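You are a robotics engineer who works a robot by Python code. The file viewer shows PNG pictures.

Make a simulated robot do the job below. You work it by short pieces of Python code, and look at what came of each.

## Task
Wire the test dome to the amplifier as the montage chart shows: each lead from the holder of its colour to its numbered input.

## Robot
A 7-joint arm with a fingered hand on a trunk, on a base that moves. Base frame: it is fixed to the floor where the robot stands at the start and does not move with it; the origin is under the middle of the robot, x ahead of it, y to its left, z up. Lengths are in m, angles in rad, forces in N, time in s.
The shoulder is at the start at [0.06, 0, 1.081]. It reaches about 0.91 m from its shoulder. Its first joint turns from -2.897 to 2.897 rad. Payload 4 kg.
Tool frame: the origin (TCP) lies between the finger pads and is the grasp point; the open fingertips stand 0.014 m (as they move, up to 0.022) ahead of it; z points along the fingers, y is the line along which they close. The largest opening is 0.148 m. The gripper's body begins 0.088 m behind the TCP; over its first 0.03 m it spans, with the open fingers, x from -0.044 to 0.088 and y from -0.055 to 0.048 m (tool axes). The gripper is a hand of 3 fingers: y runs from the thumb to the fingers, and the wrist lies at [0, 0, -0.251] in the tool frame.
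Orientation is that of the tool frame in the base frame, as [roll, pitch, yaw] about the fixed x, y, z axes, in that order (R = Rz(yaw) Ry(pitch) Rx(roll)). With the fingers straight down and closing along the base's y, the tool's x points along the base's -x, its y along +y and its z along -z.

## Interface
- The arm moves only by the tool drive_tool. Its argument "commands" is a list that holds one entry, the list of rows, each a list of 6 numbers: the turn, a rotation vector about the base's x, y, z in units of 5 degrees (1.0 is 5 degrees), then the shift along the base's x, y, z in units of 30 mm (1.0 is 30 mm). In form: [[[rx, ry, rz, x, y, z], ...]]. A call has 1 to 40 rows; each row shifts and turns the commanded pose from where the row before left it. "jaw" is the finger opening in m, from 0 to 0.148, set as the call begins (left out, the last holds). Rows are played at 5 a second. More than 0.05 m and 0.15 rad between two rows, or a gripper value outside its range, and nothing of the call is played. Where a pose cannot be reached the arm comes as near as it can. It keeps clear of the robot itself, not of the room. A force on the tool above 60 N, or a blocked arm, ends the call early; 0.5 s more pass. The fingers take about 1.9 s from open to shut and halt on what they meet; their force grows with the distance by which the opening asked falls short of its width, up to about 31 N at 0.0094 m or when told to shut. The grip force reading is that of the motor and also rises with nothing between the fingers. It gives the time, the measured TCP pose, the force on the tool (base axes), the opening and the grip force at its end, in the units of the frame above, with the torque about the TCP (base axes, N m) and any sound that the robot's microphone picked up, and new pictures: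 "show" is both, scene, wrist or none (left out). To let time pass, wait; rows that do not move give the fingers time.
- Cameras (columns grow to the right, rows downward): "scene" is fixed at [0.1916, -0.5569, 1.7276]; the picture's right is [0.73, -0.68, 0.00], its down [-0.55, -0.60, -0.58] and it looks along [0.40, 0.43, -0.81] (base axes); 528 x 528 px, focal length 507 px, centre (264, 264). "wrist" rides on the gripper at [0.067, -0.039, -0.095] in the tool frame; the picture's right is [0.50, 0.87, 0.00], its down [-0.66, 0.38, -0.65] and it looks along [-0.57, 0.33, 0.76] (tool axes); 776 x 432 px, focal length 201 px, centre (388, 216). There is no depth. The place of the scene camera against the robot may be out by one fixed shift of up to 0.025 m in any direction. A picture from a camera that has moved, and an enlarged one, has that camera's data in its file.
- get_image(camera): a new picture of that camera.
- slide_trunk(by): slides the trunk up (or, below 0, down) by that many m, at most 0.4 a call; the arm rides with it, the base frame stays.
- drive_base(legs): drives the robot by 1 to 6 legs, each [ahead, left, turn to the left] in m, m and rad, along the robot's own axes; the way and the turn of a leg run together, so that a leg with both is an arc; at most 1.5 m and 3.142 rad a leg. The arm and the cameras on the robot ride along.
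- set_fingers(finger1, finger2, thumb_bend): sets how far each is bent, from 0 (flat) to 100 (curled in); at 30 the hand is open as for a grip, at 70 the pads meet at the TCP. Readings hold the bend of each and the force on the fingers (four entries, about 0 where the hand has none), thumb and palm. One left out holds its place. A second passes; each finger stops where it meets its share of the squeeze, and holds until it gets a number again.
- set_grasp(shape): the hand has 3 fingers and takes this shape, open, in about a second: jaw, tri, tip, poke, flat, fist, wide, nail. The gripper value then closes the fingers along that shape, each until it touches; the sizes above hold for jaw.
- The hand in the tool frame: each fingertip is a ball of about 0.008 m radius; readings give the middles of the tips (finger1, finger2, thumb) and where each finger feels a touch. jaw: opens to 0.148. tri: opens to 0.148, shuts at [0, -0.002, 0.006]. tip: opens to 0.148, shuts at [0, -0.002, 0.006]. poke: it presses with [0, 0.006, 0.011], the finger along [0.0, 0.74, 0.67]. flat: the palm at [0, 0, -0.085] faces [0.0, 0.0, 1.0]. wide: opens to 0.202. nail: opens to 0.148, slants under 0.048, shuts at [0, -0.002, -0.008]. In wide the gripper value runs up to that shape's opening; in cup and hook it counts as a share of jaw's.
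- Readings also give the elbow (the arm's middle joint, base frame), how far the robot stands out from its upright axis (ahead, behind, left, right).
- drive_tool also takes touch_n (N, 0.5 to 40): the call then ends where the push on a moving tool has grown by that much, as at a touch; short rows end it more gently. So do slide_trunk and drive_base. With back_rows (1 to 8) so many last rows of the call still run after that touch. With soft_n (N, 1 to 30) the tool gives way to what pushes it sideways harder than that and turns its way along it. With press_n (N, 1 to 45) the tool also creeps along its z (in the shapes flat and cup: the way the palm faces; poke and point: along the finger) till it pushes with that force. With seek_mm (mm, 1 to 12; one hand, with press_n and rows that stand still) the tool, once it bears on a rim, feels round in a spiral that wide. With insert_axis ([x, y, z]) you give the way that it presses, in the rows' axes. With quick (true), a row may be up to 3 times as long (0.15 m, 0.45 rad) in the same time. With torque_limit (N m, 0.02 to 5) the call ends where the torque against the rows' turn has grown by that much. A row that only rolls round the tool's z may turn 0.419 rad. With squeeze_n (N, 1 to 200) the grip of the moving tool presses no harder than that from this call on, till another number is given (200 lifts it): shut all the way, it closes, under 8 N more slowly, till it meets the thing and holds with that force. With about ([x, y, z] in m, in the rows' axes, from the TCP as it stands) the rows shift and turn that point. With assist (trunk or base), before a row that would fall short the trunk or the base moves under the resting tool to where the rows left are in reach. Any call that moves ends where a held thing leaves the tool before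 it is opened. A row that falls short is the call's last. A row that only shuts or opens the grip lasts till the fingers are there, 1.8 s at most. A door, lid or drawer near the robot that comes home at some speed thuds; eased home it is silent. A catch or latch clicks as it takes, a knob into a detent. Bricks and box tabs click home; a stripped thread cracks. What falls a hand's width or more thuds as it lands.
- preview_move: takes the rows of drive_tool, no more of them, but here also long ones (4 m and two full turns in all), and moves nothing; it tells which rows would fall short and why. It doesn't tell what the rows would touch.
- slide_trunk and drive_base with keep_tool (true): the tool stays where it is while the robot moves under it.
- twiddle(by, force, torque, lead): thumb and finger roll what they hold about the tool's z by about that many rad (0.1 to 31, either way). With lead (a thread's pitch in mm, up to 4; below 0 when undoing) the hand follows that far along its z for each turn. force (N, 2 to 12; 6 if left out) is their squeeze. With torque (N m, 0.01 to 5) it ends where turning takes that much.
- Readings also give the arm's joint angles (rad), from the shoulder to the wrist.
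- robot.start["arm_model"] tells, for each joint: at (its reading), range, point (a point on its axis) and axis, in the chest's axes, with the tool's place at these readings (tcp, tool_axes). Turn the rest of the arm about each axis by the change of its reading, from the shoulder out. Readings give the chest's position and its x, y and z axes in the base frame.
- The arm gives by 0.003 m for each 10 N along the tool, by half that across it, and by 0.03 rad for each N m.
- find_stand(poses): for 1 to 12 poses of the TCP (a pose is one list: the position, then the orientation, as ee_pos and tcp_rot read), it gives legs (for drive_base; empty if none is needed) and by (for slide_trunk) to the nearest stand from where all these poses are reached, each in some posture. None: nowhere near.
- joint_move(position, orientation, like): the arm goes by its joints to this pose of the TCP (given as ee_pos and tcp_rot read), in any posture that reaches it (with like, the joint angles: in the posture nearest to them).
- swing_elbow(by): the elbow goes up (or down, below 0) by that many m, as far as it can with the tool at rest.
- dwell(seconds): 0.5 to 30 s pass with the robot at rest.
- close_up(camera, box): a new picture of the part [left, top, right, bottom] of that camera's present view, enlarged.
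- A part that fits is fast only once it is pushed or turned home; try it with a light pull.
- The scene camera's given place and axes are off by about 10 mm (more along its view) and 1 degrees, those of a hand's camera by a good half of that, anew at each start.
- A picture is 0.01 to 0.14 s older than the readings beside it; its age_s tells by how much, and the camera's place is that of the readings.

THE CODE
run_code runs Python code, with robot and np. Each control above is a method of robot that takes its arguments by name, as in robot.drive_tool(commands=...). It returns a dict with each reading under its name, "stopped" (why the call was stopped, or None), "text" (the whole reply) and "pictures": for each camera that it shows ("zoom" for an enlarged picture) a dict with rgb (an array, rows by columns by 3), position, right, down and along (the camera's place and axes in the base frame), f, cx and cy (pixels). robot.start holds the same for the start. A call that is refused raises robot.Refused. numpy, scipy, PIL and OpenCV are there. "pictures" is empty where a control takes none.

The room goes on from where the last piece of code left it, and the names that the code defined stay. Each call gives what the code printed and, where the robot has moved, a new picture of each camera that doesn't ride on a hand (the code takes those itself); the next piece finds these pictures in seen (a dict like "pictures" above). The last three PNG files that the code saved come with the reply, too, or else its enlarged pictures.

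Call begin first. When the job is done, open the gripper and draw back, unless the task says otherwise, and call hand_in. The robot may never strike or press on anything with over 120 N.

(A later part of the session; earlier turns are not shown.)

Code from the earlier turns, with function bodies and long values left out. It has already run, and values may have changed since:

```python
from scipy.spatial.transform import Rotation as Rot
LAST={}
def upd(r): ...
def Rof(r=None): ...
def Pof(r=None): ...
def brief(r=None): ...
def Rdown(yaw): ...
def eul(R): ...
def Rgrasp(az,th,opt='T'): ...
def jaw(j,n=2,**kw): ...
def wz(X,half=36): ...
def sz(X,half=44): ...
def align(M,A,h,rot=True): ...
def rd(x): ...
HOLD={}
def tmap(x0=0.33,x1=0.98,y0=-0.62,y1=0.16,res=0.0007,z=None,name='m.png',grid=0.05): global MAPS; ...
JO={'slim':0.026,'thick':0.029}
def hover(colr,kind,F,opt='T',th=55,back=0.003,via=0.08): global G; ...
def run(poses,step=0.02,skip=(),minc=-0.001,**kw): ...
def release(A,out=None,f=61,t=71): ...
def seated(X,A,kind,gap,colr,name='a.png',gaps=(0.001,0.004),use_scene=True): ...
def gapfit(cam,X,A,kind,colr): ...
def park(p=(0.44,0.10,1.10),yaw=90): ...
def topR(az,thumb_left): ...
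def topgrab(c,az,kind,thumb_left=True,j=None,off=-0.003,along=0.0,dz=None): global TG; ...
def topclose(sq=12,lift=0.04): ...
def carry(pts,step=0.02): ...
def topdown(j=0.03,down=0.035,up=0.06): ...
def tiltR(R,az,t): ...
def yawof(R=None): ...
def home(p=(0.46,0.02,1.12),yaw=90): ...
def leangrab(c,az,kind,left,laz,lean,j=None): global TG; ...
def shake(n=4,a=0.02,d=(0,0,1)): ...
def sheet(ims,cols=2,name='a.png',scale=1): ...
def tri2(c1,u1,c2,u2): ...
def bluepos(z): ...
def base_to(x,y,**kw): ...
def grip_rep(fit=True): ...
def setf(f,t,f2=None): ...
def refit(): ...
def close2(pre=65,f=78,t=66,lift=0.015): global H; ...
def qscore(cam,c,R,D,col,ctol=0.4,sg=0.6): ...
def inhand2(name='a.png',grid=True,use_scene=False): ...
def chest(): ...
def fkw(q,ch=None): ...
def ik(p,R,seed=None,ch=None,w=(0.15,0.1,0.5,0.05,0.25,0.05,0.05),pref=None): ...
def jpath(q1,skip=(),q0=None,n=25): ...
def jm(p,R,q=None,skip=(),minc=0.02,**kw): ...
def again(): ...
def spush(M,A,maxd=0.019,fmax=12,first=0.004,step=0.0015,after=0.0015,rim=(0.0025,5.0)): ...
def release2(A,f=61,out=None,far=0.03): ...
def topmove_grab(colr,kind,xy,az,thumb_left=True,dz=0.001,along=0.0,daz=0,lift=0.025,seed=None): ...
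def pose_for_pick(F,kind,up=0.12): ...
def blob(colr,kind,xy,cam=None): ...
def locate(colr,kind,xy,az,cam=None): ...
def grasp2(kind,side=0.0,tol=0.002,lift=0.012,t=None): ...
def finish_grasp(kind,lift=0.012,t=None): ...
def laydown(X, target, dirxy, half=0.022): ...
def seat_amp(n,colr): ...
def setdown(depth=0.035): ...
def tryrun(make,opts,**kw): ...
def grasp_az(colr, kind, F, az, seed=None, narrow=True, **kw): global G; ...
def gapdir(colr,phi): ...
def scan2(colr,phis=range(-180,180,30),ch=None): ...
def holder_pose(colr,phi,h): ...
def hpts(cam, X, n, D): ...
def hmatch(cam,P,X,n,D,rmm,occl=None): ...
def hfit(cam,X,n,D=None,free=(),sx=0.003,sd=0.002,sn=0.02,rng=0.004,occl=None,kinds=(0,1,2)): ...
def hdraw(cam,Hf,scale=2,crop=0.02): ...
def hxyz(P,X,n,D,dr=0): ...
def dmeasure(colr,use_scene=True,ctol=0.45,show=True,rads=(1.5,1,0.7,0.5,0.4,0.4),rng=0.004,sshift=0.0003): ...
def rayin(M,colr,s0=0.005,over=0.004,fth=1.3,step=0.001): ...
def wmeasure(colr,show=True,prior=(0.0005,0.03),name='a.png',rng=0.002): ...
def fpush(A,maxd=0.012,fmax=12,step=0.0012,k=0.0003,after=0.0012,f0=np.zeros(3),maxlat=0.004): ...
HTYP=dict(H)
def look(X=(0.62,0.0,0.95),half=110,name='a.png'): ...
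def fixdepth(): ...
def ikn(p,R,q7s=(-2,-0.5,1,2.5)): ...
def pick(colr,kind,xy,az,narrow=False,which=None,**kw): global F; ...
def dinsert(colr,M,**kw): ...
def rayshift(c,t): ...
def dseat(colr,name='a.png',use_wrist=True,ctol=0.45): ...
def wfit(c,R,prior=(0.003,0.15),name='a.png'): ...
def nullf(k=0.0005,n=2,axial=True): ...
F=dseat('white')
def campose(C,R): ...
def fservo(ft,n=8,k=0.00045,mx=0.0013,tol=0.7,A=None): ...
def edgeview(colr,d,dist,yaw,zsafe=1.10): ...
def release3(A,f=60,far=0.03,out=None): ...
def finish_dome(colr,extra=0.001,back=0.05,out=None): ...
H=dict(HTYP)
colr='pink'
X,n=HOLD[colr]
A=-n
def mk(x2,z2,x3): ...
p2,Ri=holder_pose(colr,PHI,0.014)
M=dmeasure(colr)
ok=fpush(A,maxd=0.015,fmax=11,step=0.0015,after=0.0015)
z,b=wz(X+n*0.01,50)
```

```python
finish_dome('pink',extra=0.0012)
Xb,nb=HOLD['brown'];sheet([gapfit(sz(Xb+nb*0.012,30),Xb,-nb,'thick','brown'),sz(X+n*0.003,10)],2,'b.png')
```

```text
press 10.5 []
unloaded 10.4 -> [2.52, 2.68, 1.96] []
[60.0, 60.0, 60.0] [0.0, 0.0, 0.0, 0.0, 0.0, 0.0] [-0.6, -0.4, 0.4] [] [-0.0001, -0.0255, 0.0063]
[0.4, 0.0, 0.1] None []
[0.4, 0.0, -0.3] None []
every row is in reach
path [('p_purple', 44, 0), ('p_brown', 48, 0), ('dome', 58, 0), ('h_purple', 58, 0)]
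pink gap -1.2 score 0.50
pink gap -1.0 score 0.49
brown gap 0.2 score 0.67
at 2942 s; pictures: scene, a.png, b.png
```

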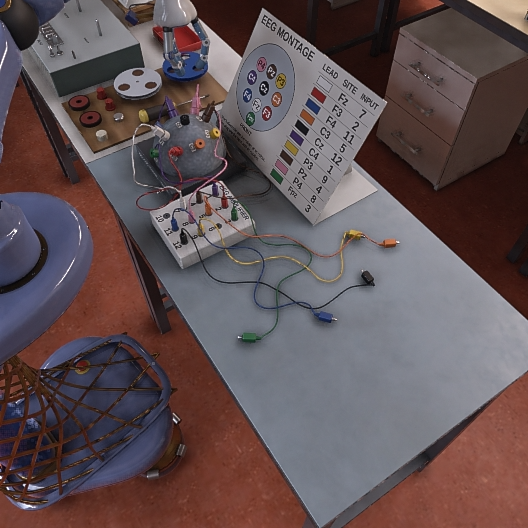

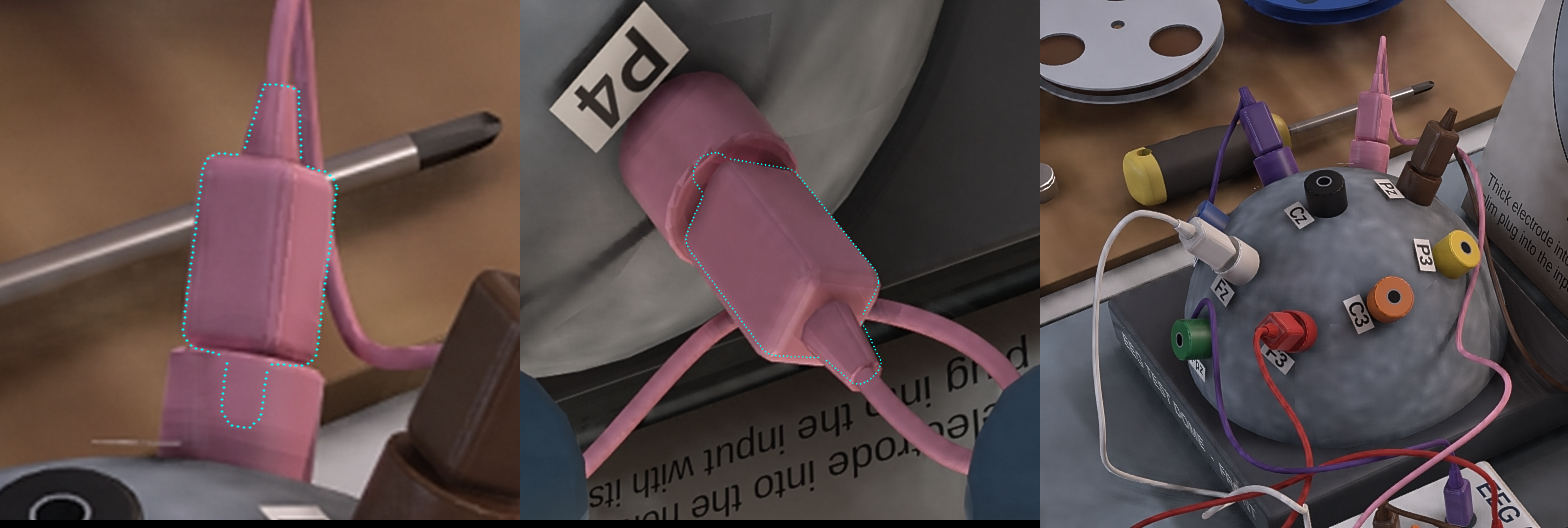

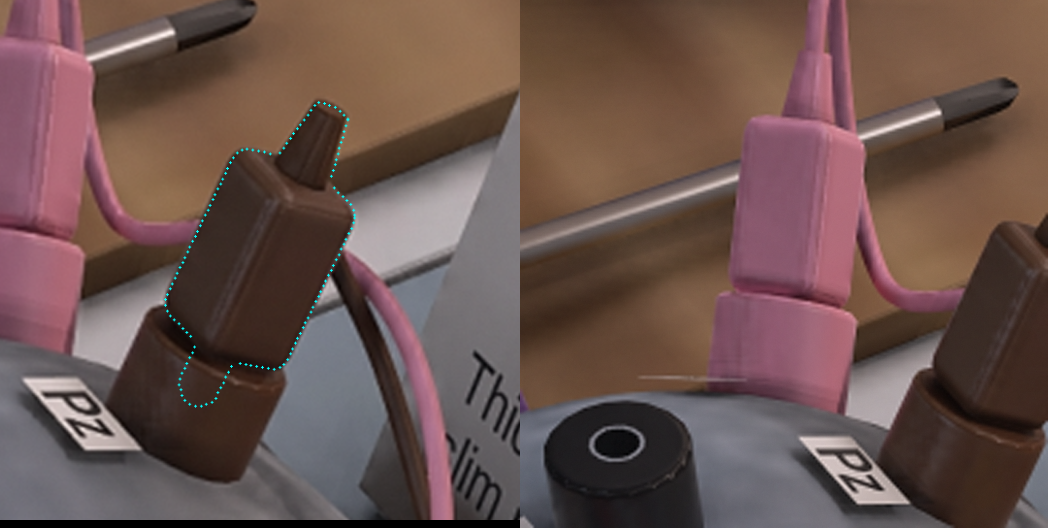

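```python
run([((0.70,0.28,1.14),Rof()),((0.58,0.05,1.16),Rdown(150)),((0.52,-0.14,1.14),Rdown(180))],step=0.03);brief()
p=np.array([0.53,-0.18,1.16]);R=Rgrasp(-70,25);qs=ikn(p,R);print(np.round(qs,2))
for q in qs: jpath(q)
```

```text
every row is in reach
path [('p_pink', 63, 0), ('p_purple', 68, 0), ('p_brown', 78, 0), ('h_pink', 91, 0)]
t=2947 pos [0.5185, -0.1399, 1.1388] rot [3.139, -0.005, 3.14] F [0.5, 0.9, -0.2] M [-0.04, -0.03, 0.0] q [-0.065, 0.557, -1.283, 1.578, -2.604, -1.419, 0.323] stopped: None
[[ 0.75  0.09 -0.01  1.82 -0.26  0.86 -2.53]
 [ 2.76 -0.83  1.34  1.82  0.93  1.15  2.83]
 [-0.39  0.79 -1.78  1.82  0.89  1.12  2.85]]
jpath [('chart', 232), ('p_3', 236), ('p_9', 239), ('p_12', 245)] z 1.13..1.26 mid [ 0.67 -0.3   1.26] lowest elbow/wrist 1.35
jpath [('p_9', 247), ('p_3', 252), ('p_12', 253), ('amp', 267)] z 1.14..1.54 mid [ 0.38 -0.35  1.53] lowest elbow/wrist 1.36
jpath [('p_9', 243), ('p_3', 245), ('p_12', 250), ('chart', 256)] z 1.14..1.35 mid [ 0.59 -0.35  1.35] lowest elbow/wrist 1.37
at 2947 s; pictures: scene
```

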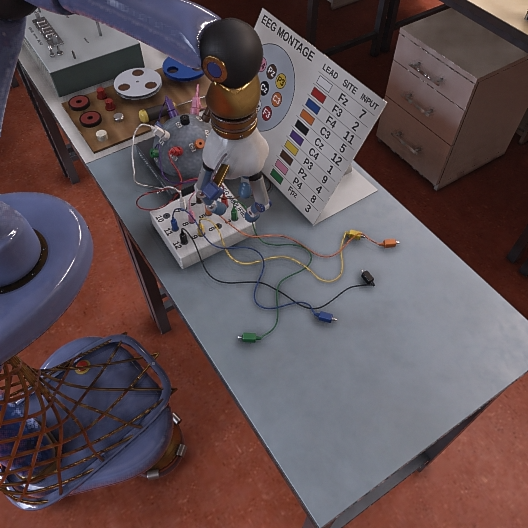

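```python
try: jm(p,R,q=qs[0])
except robot.Refused as e: print('refused',e)
tmap(0.40,0.92,-0.38,0.18,0.0006)
H=dict(HTYP);scan2('blue',range(-60,61,15))
```

```text
q [ 0.75  0.09 -0.01  1.82 -0.26  0.86 -2.53]
jpath [('chart', 232), ('p_3', 236), ('p_9', 239), ('p_12', 245)] z 1.13..1.26 mid [ 0.67 -0.3   1.26] lowest elbow/wrist 1.35
t=2951 pos [0.5301, -0.1799, 1.1603] rot [-2.702, -0.004, -2.794] F [0.2, 0.3, 0.6] M [0.0, 0.0, -0.03] q [0.642, 0.098, -0.12, 1.813, -0.251, 0.855, -2.534] stopped: None
-60 gap az 56 tilt 40 wrist [0.47 0.33 1.16] yaw 166 [('p_white', 5), ('dome', 20), ('h_white', 25)]
-45 gap az 69 tilt 32 wrist [0.5  0.33 1.18] yaw -179 [('p_white', 5), ('dome', 20), ('h_white', 25)]
-30 gap az 84 tilt 24 wrist [0.54 0.33 1.2 ] yaw -166 [('p_white', 15), ('dome', 20), ('h_white', 28)]
-15 gap az 103 tilt 17 wrist [0.57 0.34 1.21] yaw -155 [('dome', 20), ('p_white', 26), ('p_purple', 31)]
0 gap az 125 tilt 13 wrist [0.61 0.36 1.21] yaw -145 [('dome', 20), ('p_purple', 35), ('p_white', 36)]
15 gap az 147 tilt 17 wrist [0.64 0.39 1.21] yaw -135 [('dome', 20), ('p_purple', 33), ('p_white', 34)]
30 gap az 166 tilt 24 wrist [0.66 0.42 1.2 ] yaw -124 [('dome', 20), ('p_purple', 22), ('p_white', 30)]
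45 gap az -179 tilt 32 wrist [0.68 0.45 1.18] yaw -111 [('p_purple', 12), ('dome', 20), ('h_purple', 27)]
60 gap az -166 tilt 40 wrist [0.68 0.48 1.16] yaw -96 [('p_purple', 3), ('dome', 20), ('h_purple', 25)]
at 2951 s; pictures: scene, m.png
```

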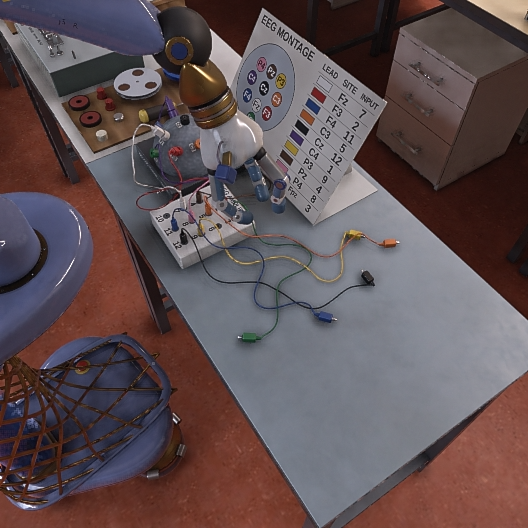

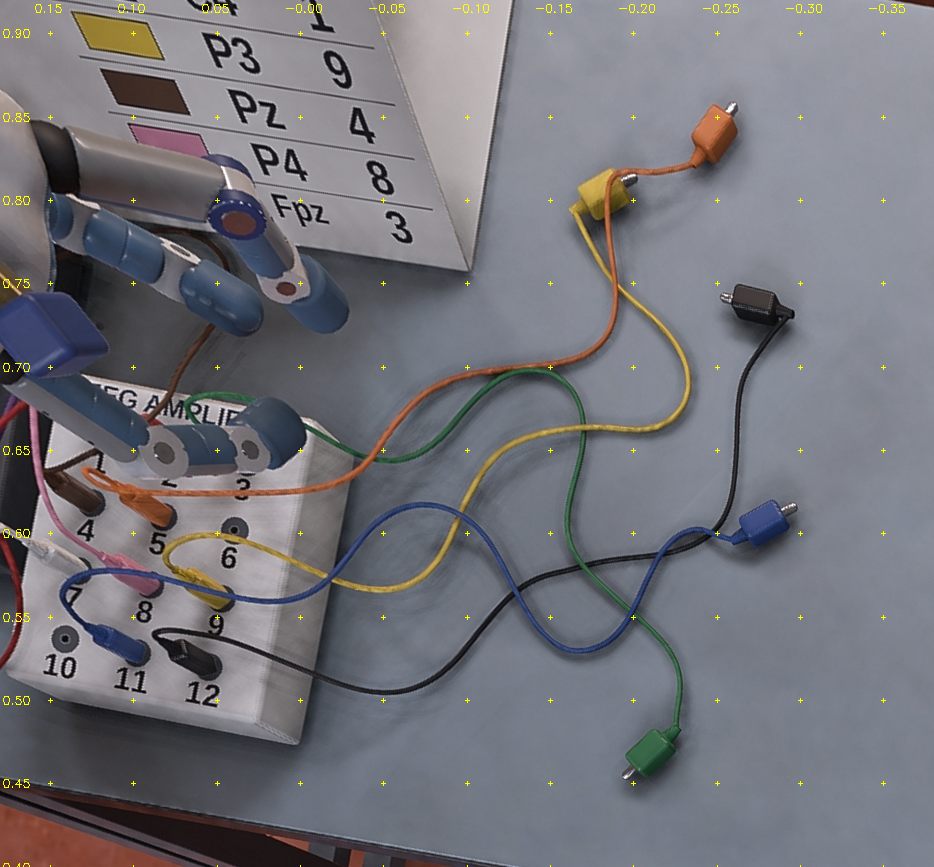

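```python
def pick(colr,kind,xy,az,narrow=False,which=None,**kw):
    global F
    F=locate(colr,kind,xy,az)
    pg,Rg,p1,q1=pose_for_pick(F,kind,up=0.10);qs=ikn(p1,Rg);print(np.round(qs,2))
    q=min(qs,key=lambda q:abs(q[6])+2*abs(q[2])) if which is None else qs[which]
    jaw(JO[kind],1);jm(p1,Rg,q=q)
    if LAST['joint angles'][5]<0.15: raise Exception('posture')
    hover(colr,kind,F)
    if narrow: jaw({'slim':0.019,'thick':0.023}[kind],4)
    grasp2(kind,**kw);brief()
pick('blue','thick',(0.604,-0.279),-65,narrow=True,tol=0.004)
```

```text
located blue [ 0.6057 -0.2787  0.8596] az -61.4 224 0.14
[[ 0.91  0.52  0.19  2.14 -2.49  0.57 -0.45]
 [-0.13  0.88 -1.1   2.14  2.67  0.47  1.22]]
q [ 0.91  0.52  0.19  2.14 -2.49  0.57 -0.45]
jpath [('table', 119), ('p_12', 171), ('p_9', 173), ('p_3', 179)] z 0.99..1.16 mid [ 0.5  -0.29  1.1 ] lowest elbow/wrist 1.14
t=2954 pos [0.591, -0.2533, 0.9912] rot [-2.176, -0.002, -2.648] F [-0.9, 0.3, -0.5] M [-0.01, -0.02, -0.04] q [0.901, 0.518, 0.187, 2.145, -2.475, 0.576, -0.456] stopped: None
every row is in reach
t=2957 pos [0.5911, -0.2544, 0.8936] rot [-2.18, 0.0, -2.639] F [0.7, 0.8, 0.2] M [0.04, -0.01, -0.03] q [0.935, 0.798, 0.215, 2.105, -2.663, 0.789, -0.309] stopped: None
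wrist [ 0.6066 -0.2802  0.8597] az -61.8 130 0.11 diff [ 0.8744 -1.4839  0.106 ] cam-ee [ 0.4653 -1.6694  0.9335]
touch dz -3.5 xy [-1.8946  1.394 ] [0.7, 0.8, 0.0, 0.0, 0.1, 0.0] [0.4, -0.1, 2.0] [[0.0193, 0.0162, 0.0106], [-0.0202, 0.0159, 0.0108], None]
w 0.0103 gf 17.6 bend [68.0, 68.0, 68.0] ff [15.8, 16.1, 0.0, 0.1, 11.2, 0.0] F [0.2, 0.1, 0.5] 
  tips [[0.0119, 0.0032, 0.005], [-0.0132, 0.0043, 0.0054], [0.0008, -0.0074, 0.0022]] 
  touch [[0.0069, 0.0022, 0.0047], [-0.0079, 0.0045, 0.0052], [0.0004, -0.0028, 0.0056]]
w 0.0102 gf 17.8 bend [68.0, 68.0, 68.0] ff [15.6, 15.7, 0.0, 0.0, 10.9, 0.0] F [-0.4, 0.4, 0.3] 
  tips [[0.0119, 0.0032, 0.005], [-0.0132, 0.0043, 0.0054], [0.0008, -0.0074, 0.0022]] 
  touch [[0.007, 0.0031, 0.0051], [-0.0081, 0.0042, 0.0051], [0.0001, -0.0037, 0.0069]]
inhand [-0.3345  0.6513  9.2894] [-0.0109 -0.5536  0.8327] fw 7.4 dn 5.7 ang 33.6 support 78 rms 0.11
  t=2968 bend [68.0, 68.0, 66.0] ff [10.7, 10.9, 3.8] w 0.0027 contacts (along, below centre) mm [(-2.9, -2.1), (-3.7, -2.6), (1.2, -6.9)]
t=2968 pos [0.604, -0.2753, 0.8802] rot [-2.179, -0.003, -2.647] F [-0.8, 0.3, -0.4] M [-0.01, 0.03, 0.04] q [0.927, 0.86, 0.194, 2.002, -2.655, 0.747, -0.328] stopped: None
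at 2968 s; pictures: scene, a.png, b.png
```

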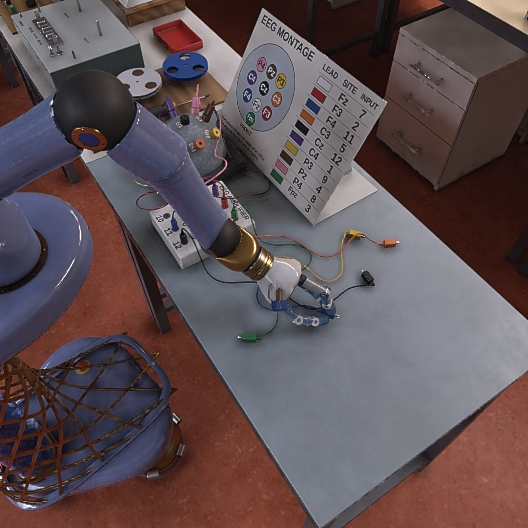

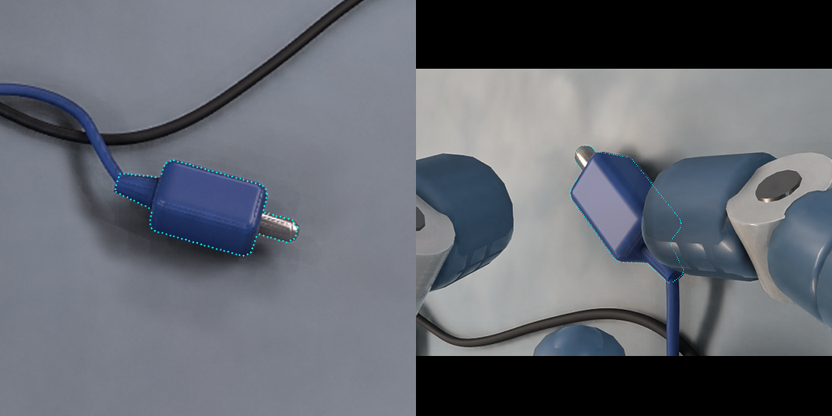

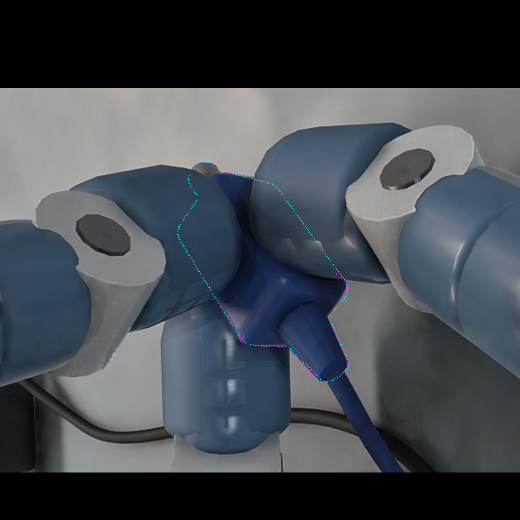

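```python
r=upd(robot.set_fingers(thumb_bend=65));grip_rep(False)
for ps_ in [((0.595,-0.26,0.92),Rgrasp(-68,55)),((0.57,-0.22,0.99),Rgrasp(-88,45)),((0.55,-0.11,1.10),Rgrasp(-85,20))]:
    run([ps_],step=0.012);print(LAST['joint angles'])
H['c']=np.array([0,-0.002,0.008]);H['R']=HTYP['R'].copy()
inhand2(name='b.png',grid=True,use_scene=True);fixdepth()
look()
```

```text
t=2969 bend [69.0, 69.0, 62.0] ff [10.4, 10.3, 0.1] w 0.0067 contacts (along, below centre) mm [(-2.6, -3.0), (-4.0, -3.0), None]
every row is in reach
path [('table', 11, 0), ('p_9', 96, 0), ('p_12', 98, 0), ('amp', 111, 0)]
[0.841, 0.737, 0.171, 2.058, -2.403, 0.73, -0.398]
every row is in reach
path [('table', 55, 0), ('p_9', 112, 0), ('p_12', 116, 0), ('p_3', 131, 0)]
[0.721, 0.513, 0.169, 1.99, -1.447, 0.703, -0.97]
every row is in reach
path [('table', 130, 0), ('p_3', 163, 0), ('p_9', 167, 0), ('amp', 177, 0)]
[0.97, 0.168, 0.449, 1.909, -0.456, 0.923, -1.927]
inhand [ 0.5945 -1.9237  7.5955] [-0.0032 -0.6073  0.7944] fw 7.2 dn 3.1 ang 37.4 support 187 rms 0.12
  t=2976 bend [69.0, 69.0, 62.0] ff [10.3, 10.2, 0.0] w 0.0061 contacts (along, below centre) mm [(-2.6, 0.3), (-2.8, -0.9), None]
depth fix 1.7 (xm -0.3) -> [-0.3    -1.4242  8.9774]
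at 2976 s; pictures: scene, b.png, a.png
```

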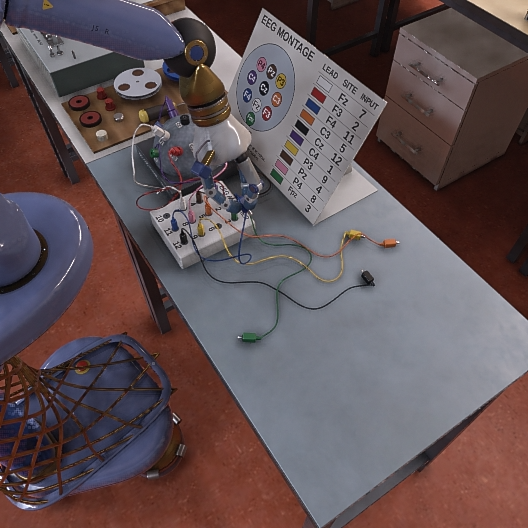

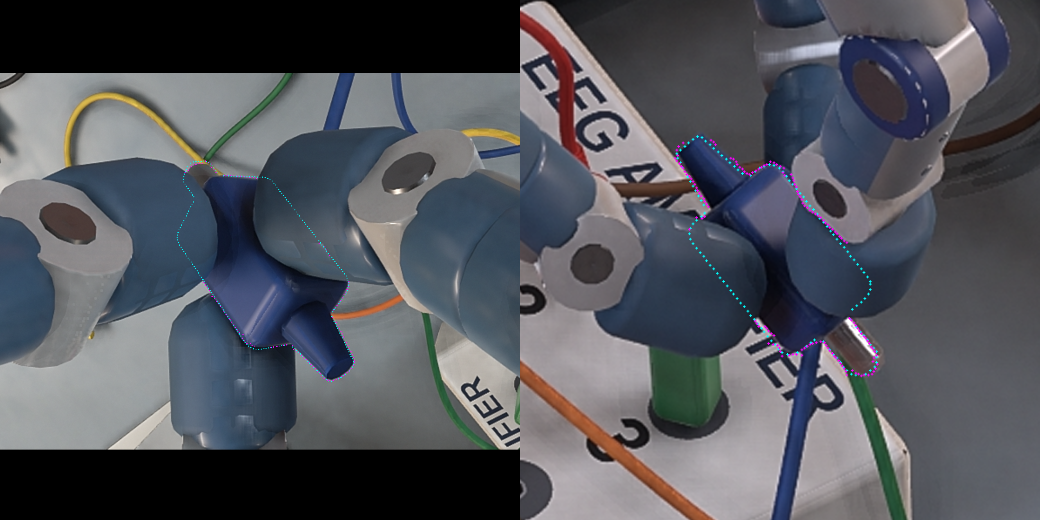

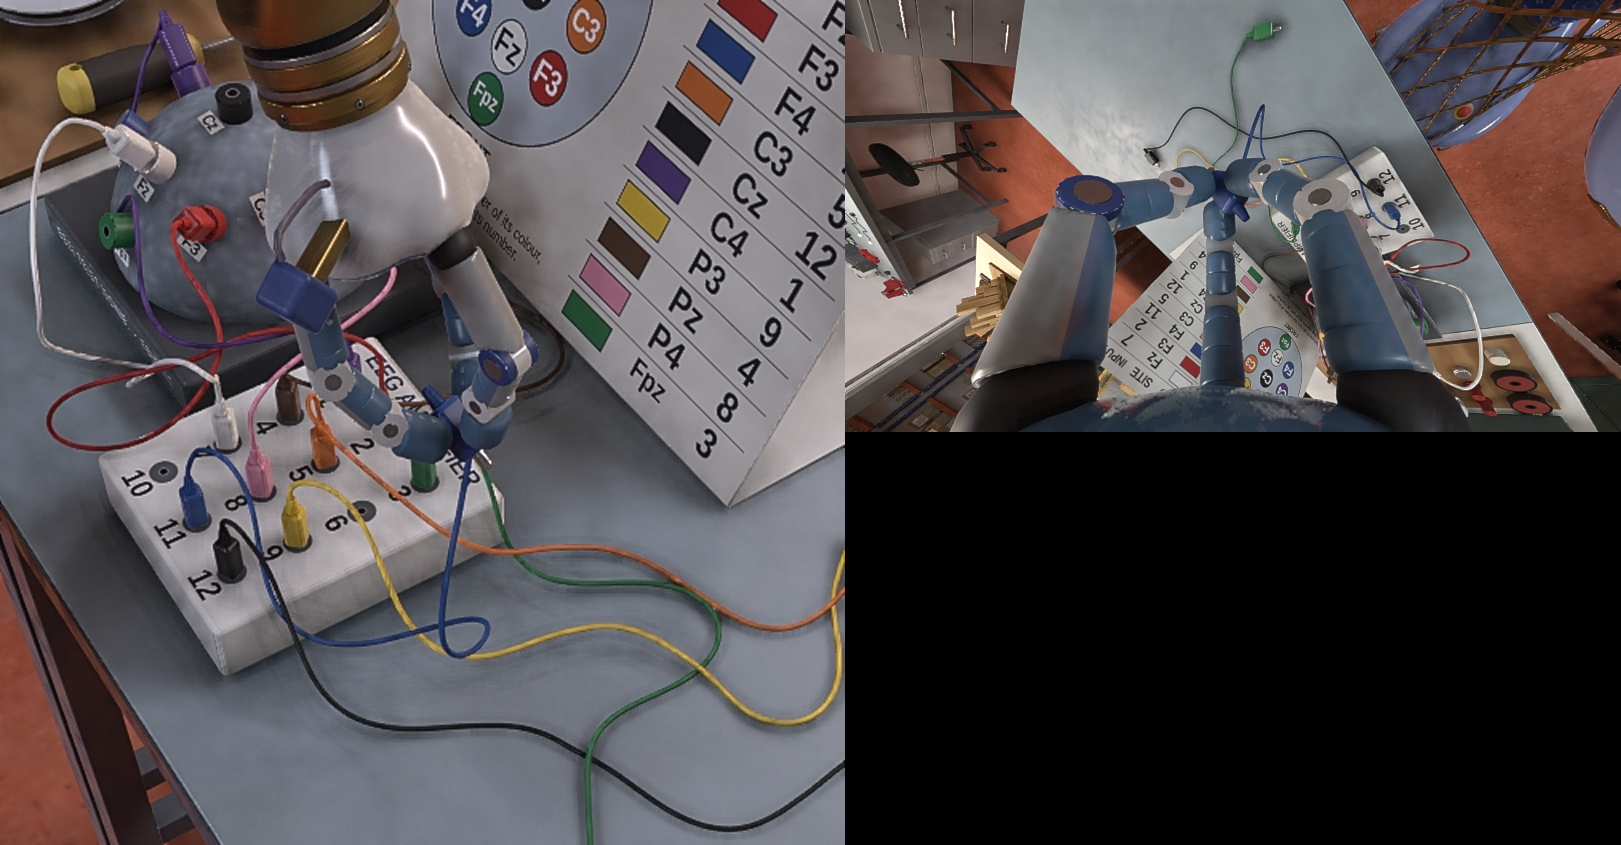

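```python
H['c']=(H['c']+fixdepth())/2
colr='blue';X,n=HOLD[colr];A=-n;PHI=12
p1,Ri=holder_pose(colr,PHI,0.045);print(p1,eul(Ri))
run([((0.55,0.02,1.26),Rgrasp(-75,8)),((0.50,0.17,1.26),Rgrasp(-65,5)),((0.47,0.28,1.19),Ri)],step=0.012);brief();grip_rep(False)
look((0.55,0.15,1.0))
```

```text
depth fix 1.7 (xm -0.3) -> [-0.3    -1.4242  8.9774]
[0.6166 0.3523 1.0037] [-2.9686427681767387, -0.15886559457453808, -2.3857839355317725]
every row is in reach
path [('p_3', 190, 0), ('p_9', 191, 0), ('p_12', 198, 0), ('p_5', 210, 0)]
t=2987 pos [0.4675, 0.2814, 1.19] rot [-2.964, -0.154, -2.381] F [-0.4, 0.1, 0.0] M [-0.04, -0.01, -0.01] q [0.62, -0.342, 0.911, 1.958, 0.038, 1.45, -2.08] stopped: None
  t=2987 bend [69.0, 69.0, 62.0] ff [10.2, 10.3, 0.0] w 0.0059 contacts (along, below centre) mm [(-3.4, -1.1), (-2.9, 0.2), None]
at 2987 s; pictures: scene, a.png
```

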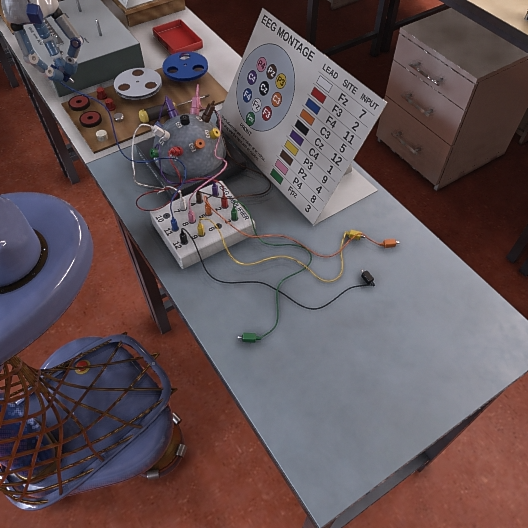

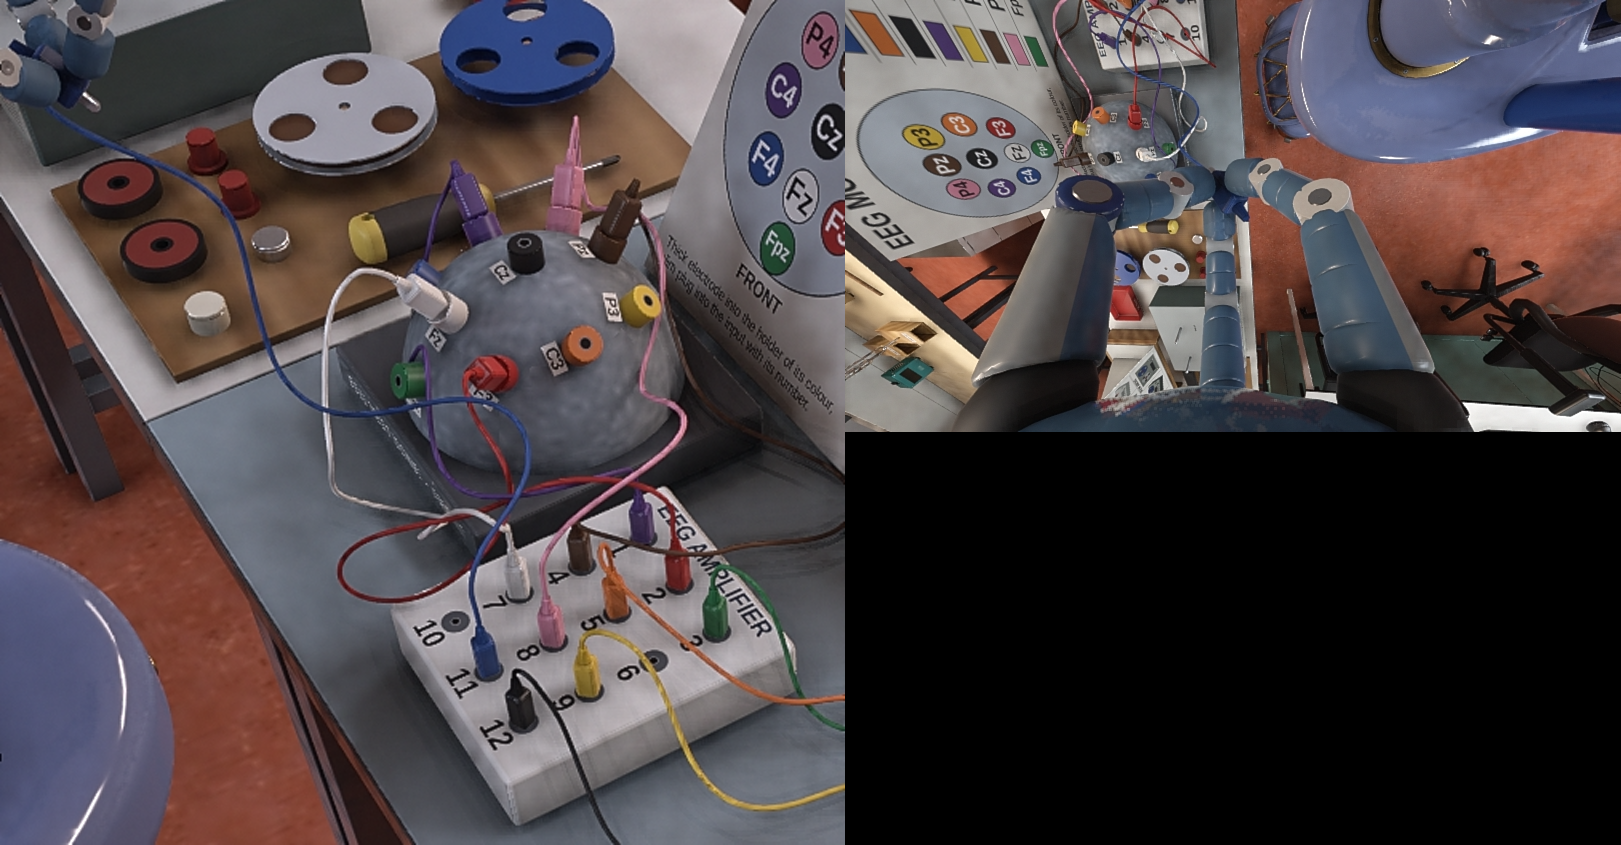

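```python
run([((0.46,0.33,1.08),Ri),((0.49,0.365,1.01),Ri),((0.57,0.375,1.0),Ri),(p1,Ri)],step=0.010,skip=(colr,));brief();grip_rep(False)
look((0.58,0.22,0.97),75)
```

```text
every row is in reach
path [('p_purple', 70, 3), ('p_white', 73, 3), ('dome', 75, 3), ('h_purple', 82, 3)]
t=2996 pos [0.6164, 0.3521, 1.004] rot [-2.974, -0.161, -2.39] F [0.4, -0.3, 0.4] M [0.01, 0.01, 0.01] q [0.192, 0.679, 0.969, 1.735, -0.757, 1.272, -1.281] stopped: None
  t=2996 bend [69.0, 69.0, 62.0] ff [10.3, 10.2, 0.0] w 0.0059 contacts (along, below centre) mm [(-3.9, -0.7), (-3.5, -0.3), None]
at 2996 s; pictures: scene, a.png
```

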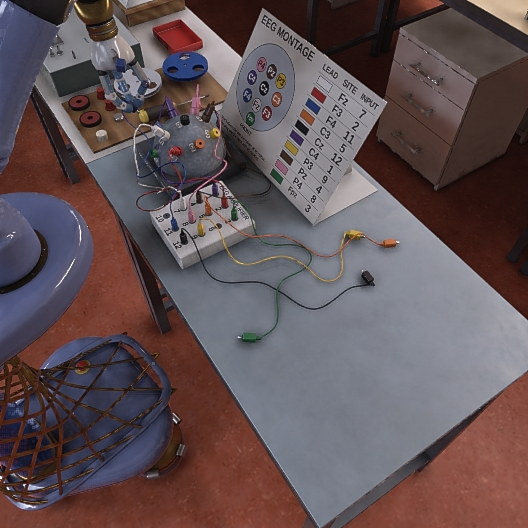

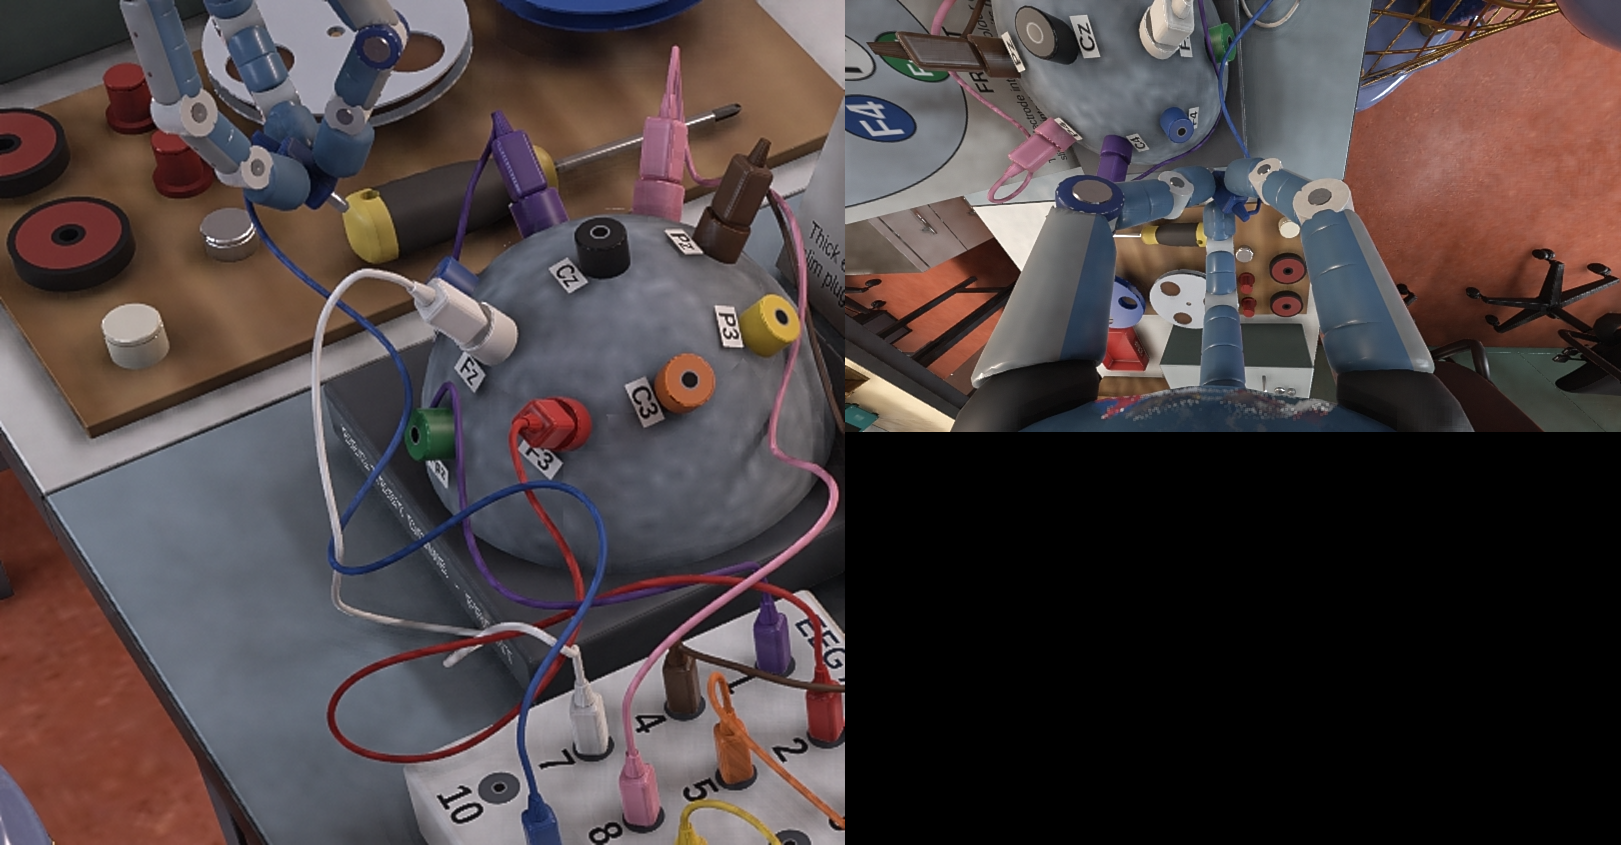

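```python
p2,Ri=holder_pose(colr,PHI,0.014);run([(p2,Ri)],step=0.006,skip=(colr,))
M=dmeasure(colr,rads=(2.5,1.5,1,0.7,0.5,0.4),rng=0.005)
```

```text
every row is in reach
path [('dome', 44, 0), ('p_purple', 47, 0), ('p_white', 51, 0), ('h_purple', 55, 0)]
holder shift [-0.6  2.3  0.2] sup 80 
 h 10.6 lat [-0.5026  0.1376 -0.4458] tilt 1.4 inhand [-0.1882 -1.5419  8.7414] [-0.0179 -0.5887  0.8082] n [113, 126] rms 0.12
at 2998 s; pictures: scene, a.png
```

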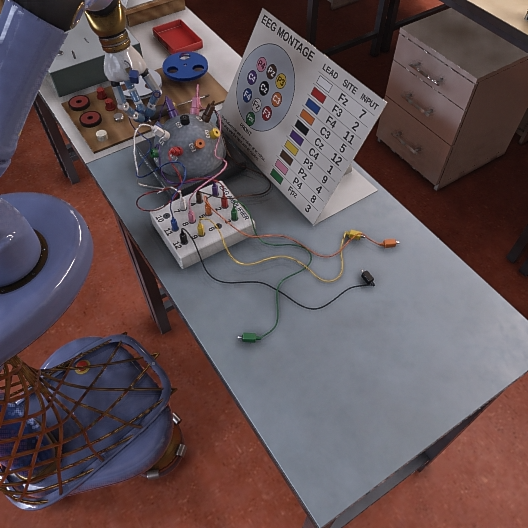

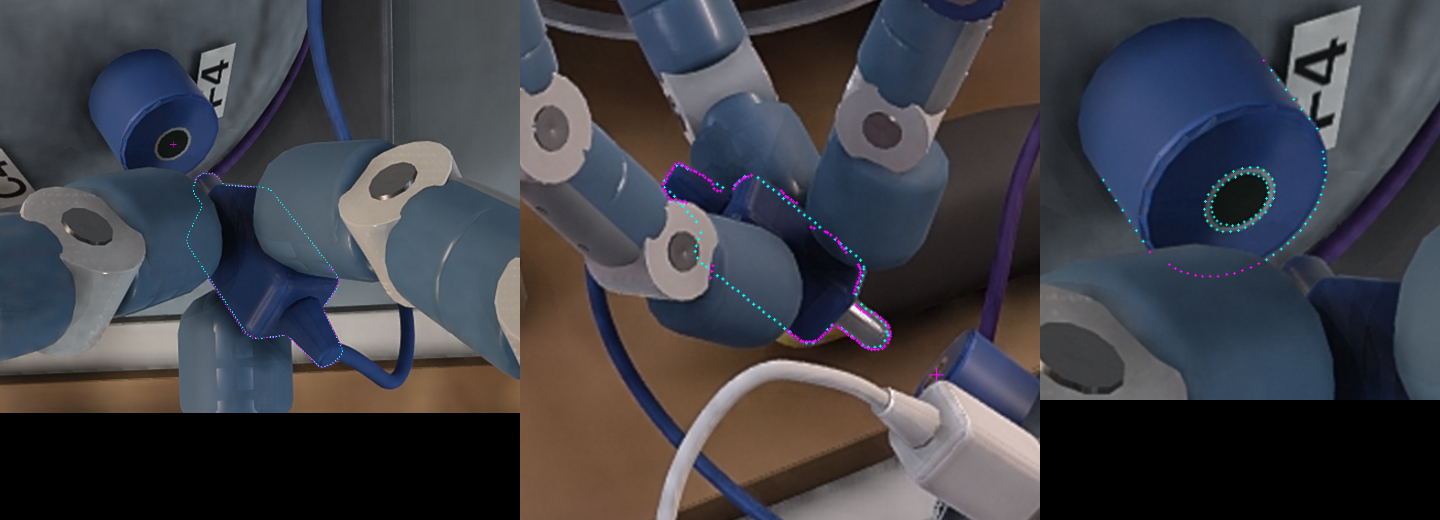

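```python
ok=dinsert(colr,M)
```

```text
holder shift [-0.2  0.8  0.1] sup 57 
 h 4.4 lat [-0.8018  0.1911 -0.6855] tilt 0.3 inhand [-0.7464 -1.1459  9.764 ] [-0.0122 -0.5873  0.8092] n [115, 121] rms 0.13
d -0.4 fa 2.4 fl [-1.  -1.   0.2] [11.1, 10.1, 0.0] [] 
d 0.9 fa 3.3 fl [-0.1 -0.3  0.2] [11.3, 10.7, 0.1] [] 
d 3.3 fa 4.1 fl [-0.2 -0.7  0.5] [11.5, 11.0, 0.0] [] 
d 2.3 fa 6.2 fl [ 0.  -0.3  0.3] [11.6, 11.5, 0.0] [] 
d 3.8 fa 7.6 fl [ 0.2 -0.2  0.2] [12.0, 11.8, 0.0] [] 
d 6.8 fa 6.0 fl [-0.4 -0.1 -0.2] [11.9, 11.7, 0.0] ['heard: snap'] 
after d 8.5 fa 7.6 []
True
  t=3008 bend [69.0, 69.0, 62.0] ff [11.7, 12.4, 0.1] w 0.0063 contacts (along, below centre) mm [(-5.2, -2.0), (-4.8, -1.9), None]
at 3008 s; pictures: scene, a.png, b.png
```

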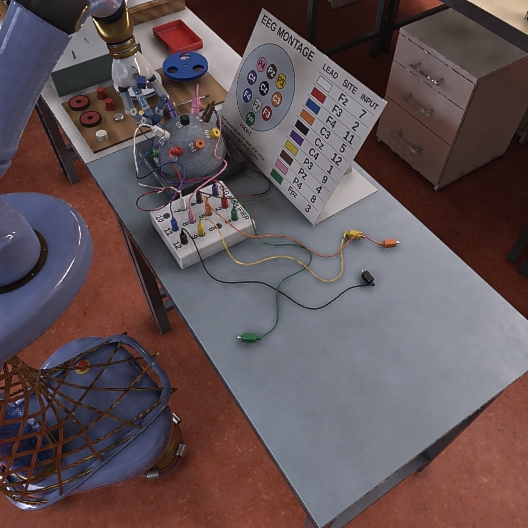

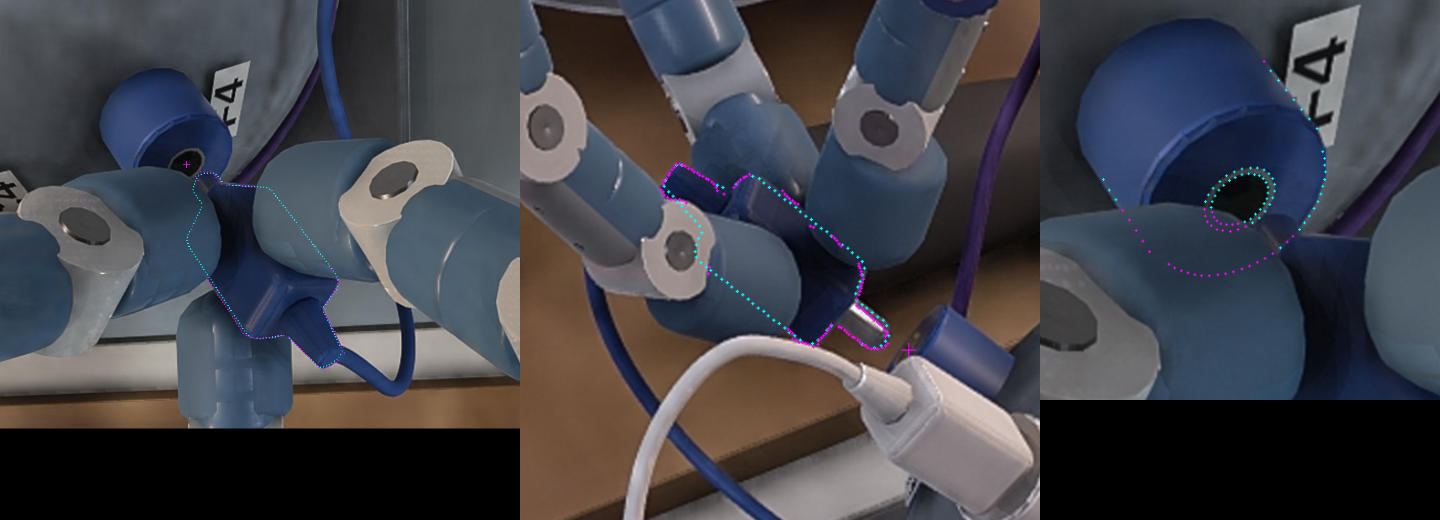

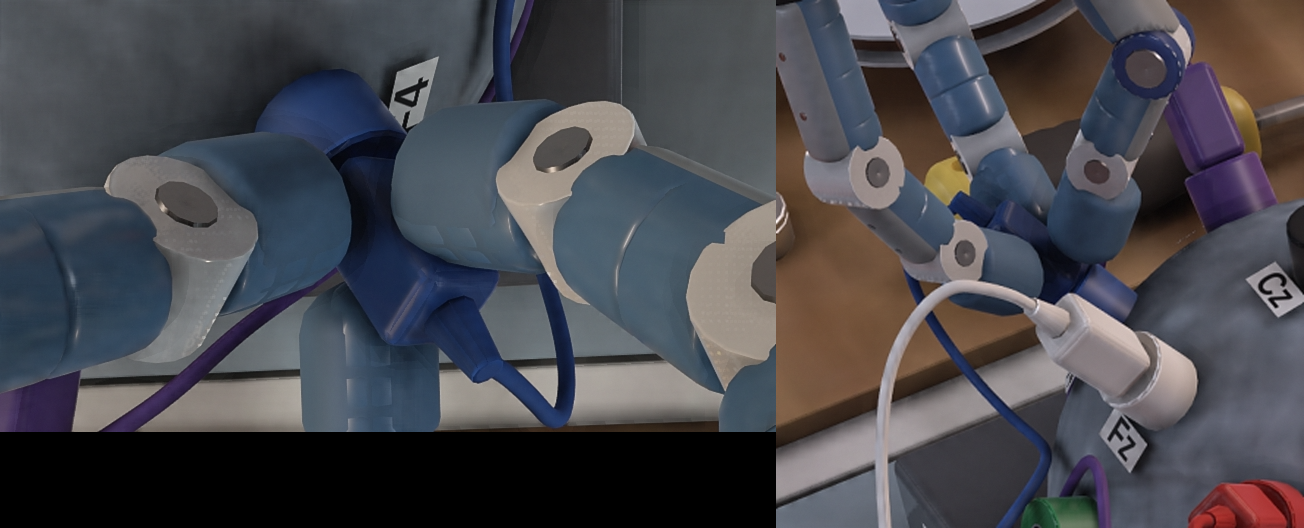

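```python
finish_dome('blue',extra=0.0015)
sheet([sz(X+n*0.003,10)],1,'b.png')
```

```text
press 9.4 []
unloaded 9.4 -> [-2.52, 3.34, 0.75] []
[60.0, 60.0, 60.0] [0.0, 0.0, 0.0, 0.0, 0.0, 0.1] [0.1, -0.3, 0.1] [] [0.0004, -0.0253, 0.0062]
[0.5, -0.3, 0.1] None []
[0.2, 0.0, 0.1] None []
every row is in reach
path [('p_purple', 49, 0), ('p_white', 50, 0), ('dome', 57, 0), ('h_purple', 61, 0)]
blue gap 0.2 score 0.66
blue gap 4.8 score 0.28
at 3017 s; pictures: scene, a.png, b.png
```

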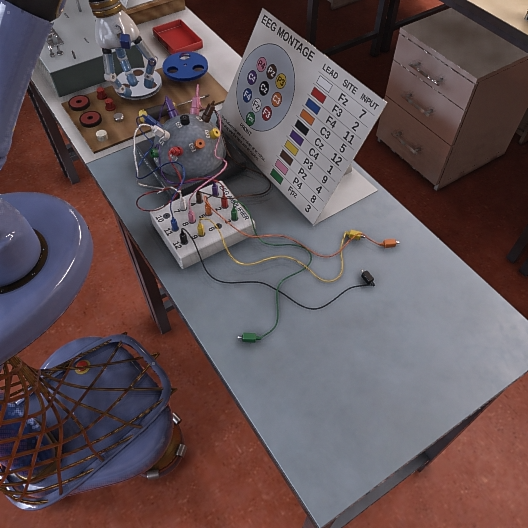

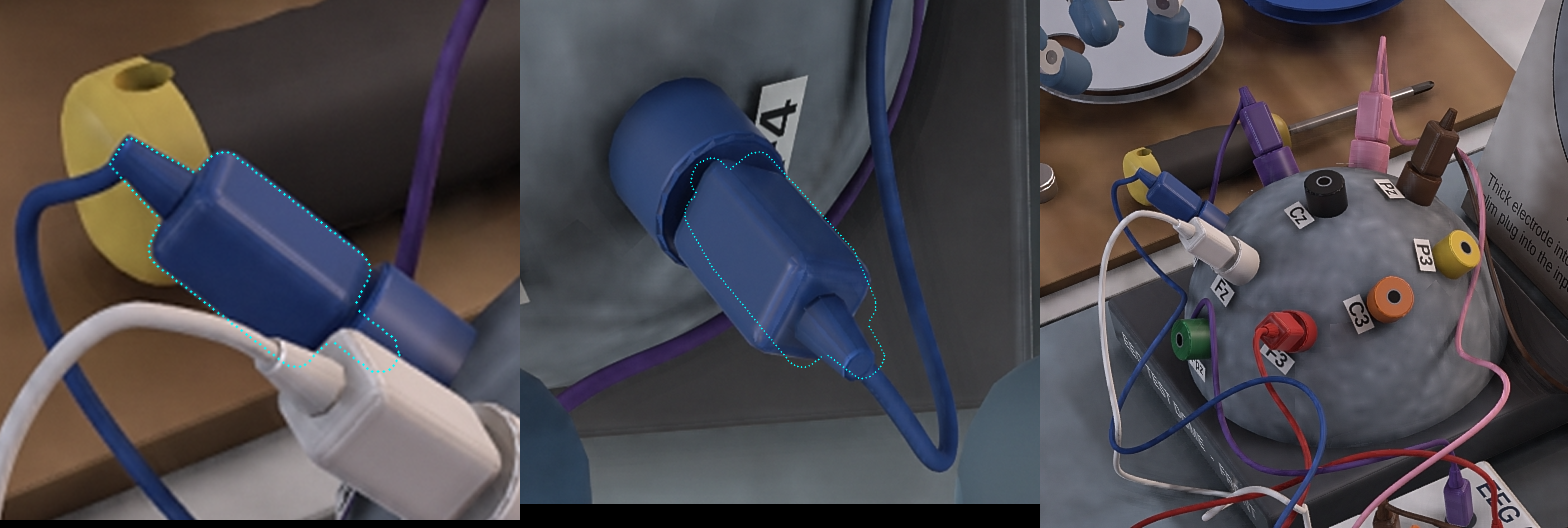

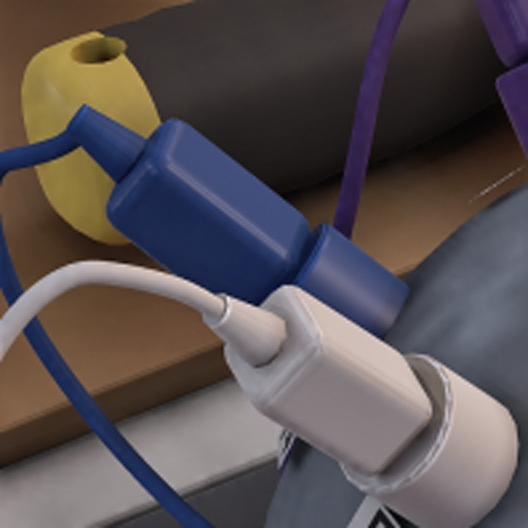

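```python
H=dict(HTYP);scan2('orange',range(-60,61,15))
run([((0.58,0.33,1.14),Rof()),((0.56,0.10,1.16),Rdown(-160))],step=0.03)
base_to(0.125,0.0);brief()
F=locate('orange','thick',(0.84,-0.25),-32);sheet([F['im'],sz(np.array([0.81,-0.22,0.86]),40)],2,'a.png')
```

```text
-60 gap az -167 tilt 37 wrist [0.79 0.06 1.18] yaw -62 [('dome', 21), ('h_yellow', 26), ('p_red', 35)]
-45 gap az -153 tilt 28 wrist [0.77 0.09 1.2 ] yaw -46 [('dome', 21), ('h_yellow', 30), ('p_red', 32)]
-30 gap az -138 tilt 20 wrist [0.74 0.11 1.21] yaw -33 [('dome', 21), ('p_red', 30), ('h_red', 33)]
-15 gap az -120 tilt 12 wrist [0.71 0.13 1.22] yaw -21 [('dome', 21), ('p_red', 29), ('h_red', 33)]
0 gap az -100 tilt 8 wrist [0.67 0.14 1.23] yaw -10 [('dome', 21), ('p_red', 30), ('h_yellow', 33)]
15 gap az -80 tilt 12 wrist [0.63 0.14 1.22] yaw 1 [('dome', 21), ('h_yellow', 31), ('p_red', 34)]
30 gap az -62 tilt 20 wrist [0.6  0.14 1.21] yaw 13 [('dome', 21), ('h_yellow', 31), ('p_red', 37)]
45 gap az -46 tilt 28 wrist [0.56 0.13 1.2 ] yaw 27 [('dome', 21), ('p_red', 27), ('h_yellow', 32)]
60 gap az -33 tilt 37 wrist [0.54 0.11 1.18] yaw 42 [('p_red', 17), ('dome', 21), ('h_red', 29)]
every row is in reach
path [('p_blue', 64, 0), ('p_purple', 81, 0), ('p_white', 81, 0), ('h_blue', 96, 0)]
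base [0.1268, 0.0026, 0.016] None [0.5374, -0.0786, 1.1603]
t=3022 pos [0.5374, -0.0786, 1.1603] rot [-3.138, -0.002, -2.794] F [0.5, 0.1, 0.7] M [0.0, 0.02, -0.01] q [1.152, 0.021, 0.922, 1.834, -0.021, 1.295, -2.128] stopped: None
located orange [ 0.8388 -0.2489  0.8595] az -35.6 196 0.13
at 3023 s; pictures: scene, a.png
```

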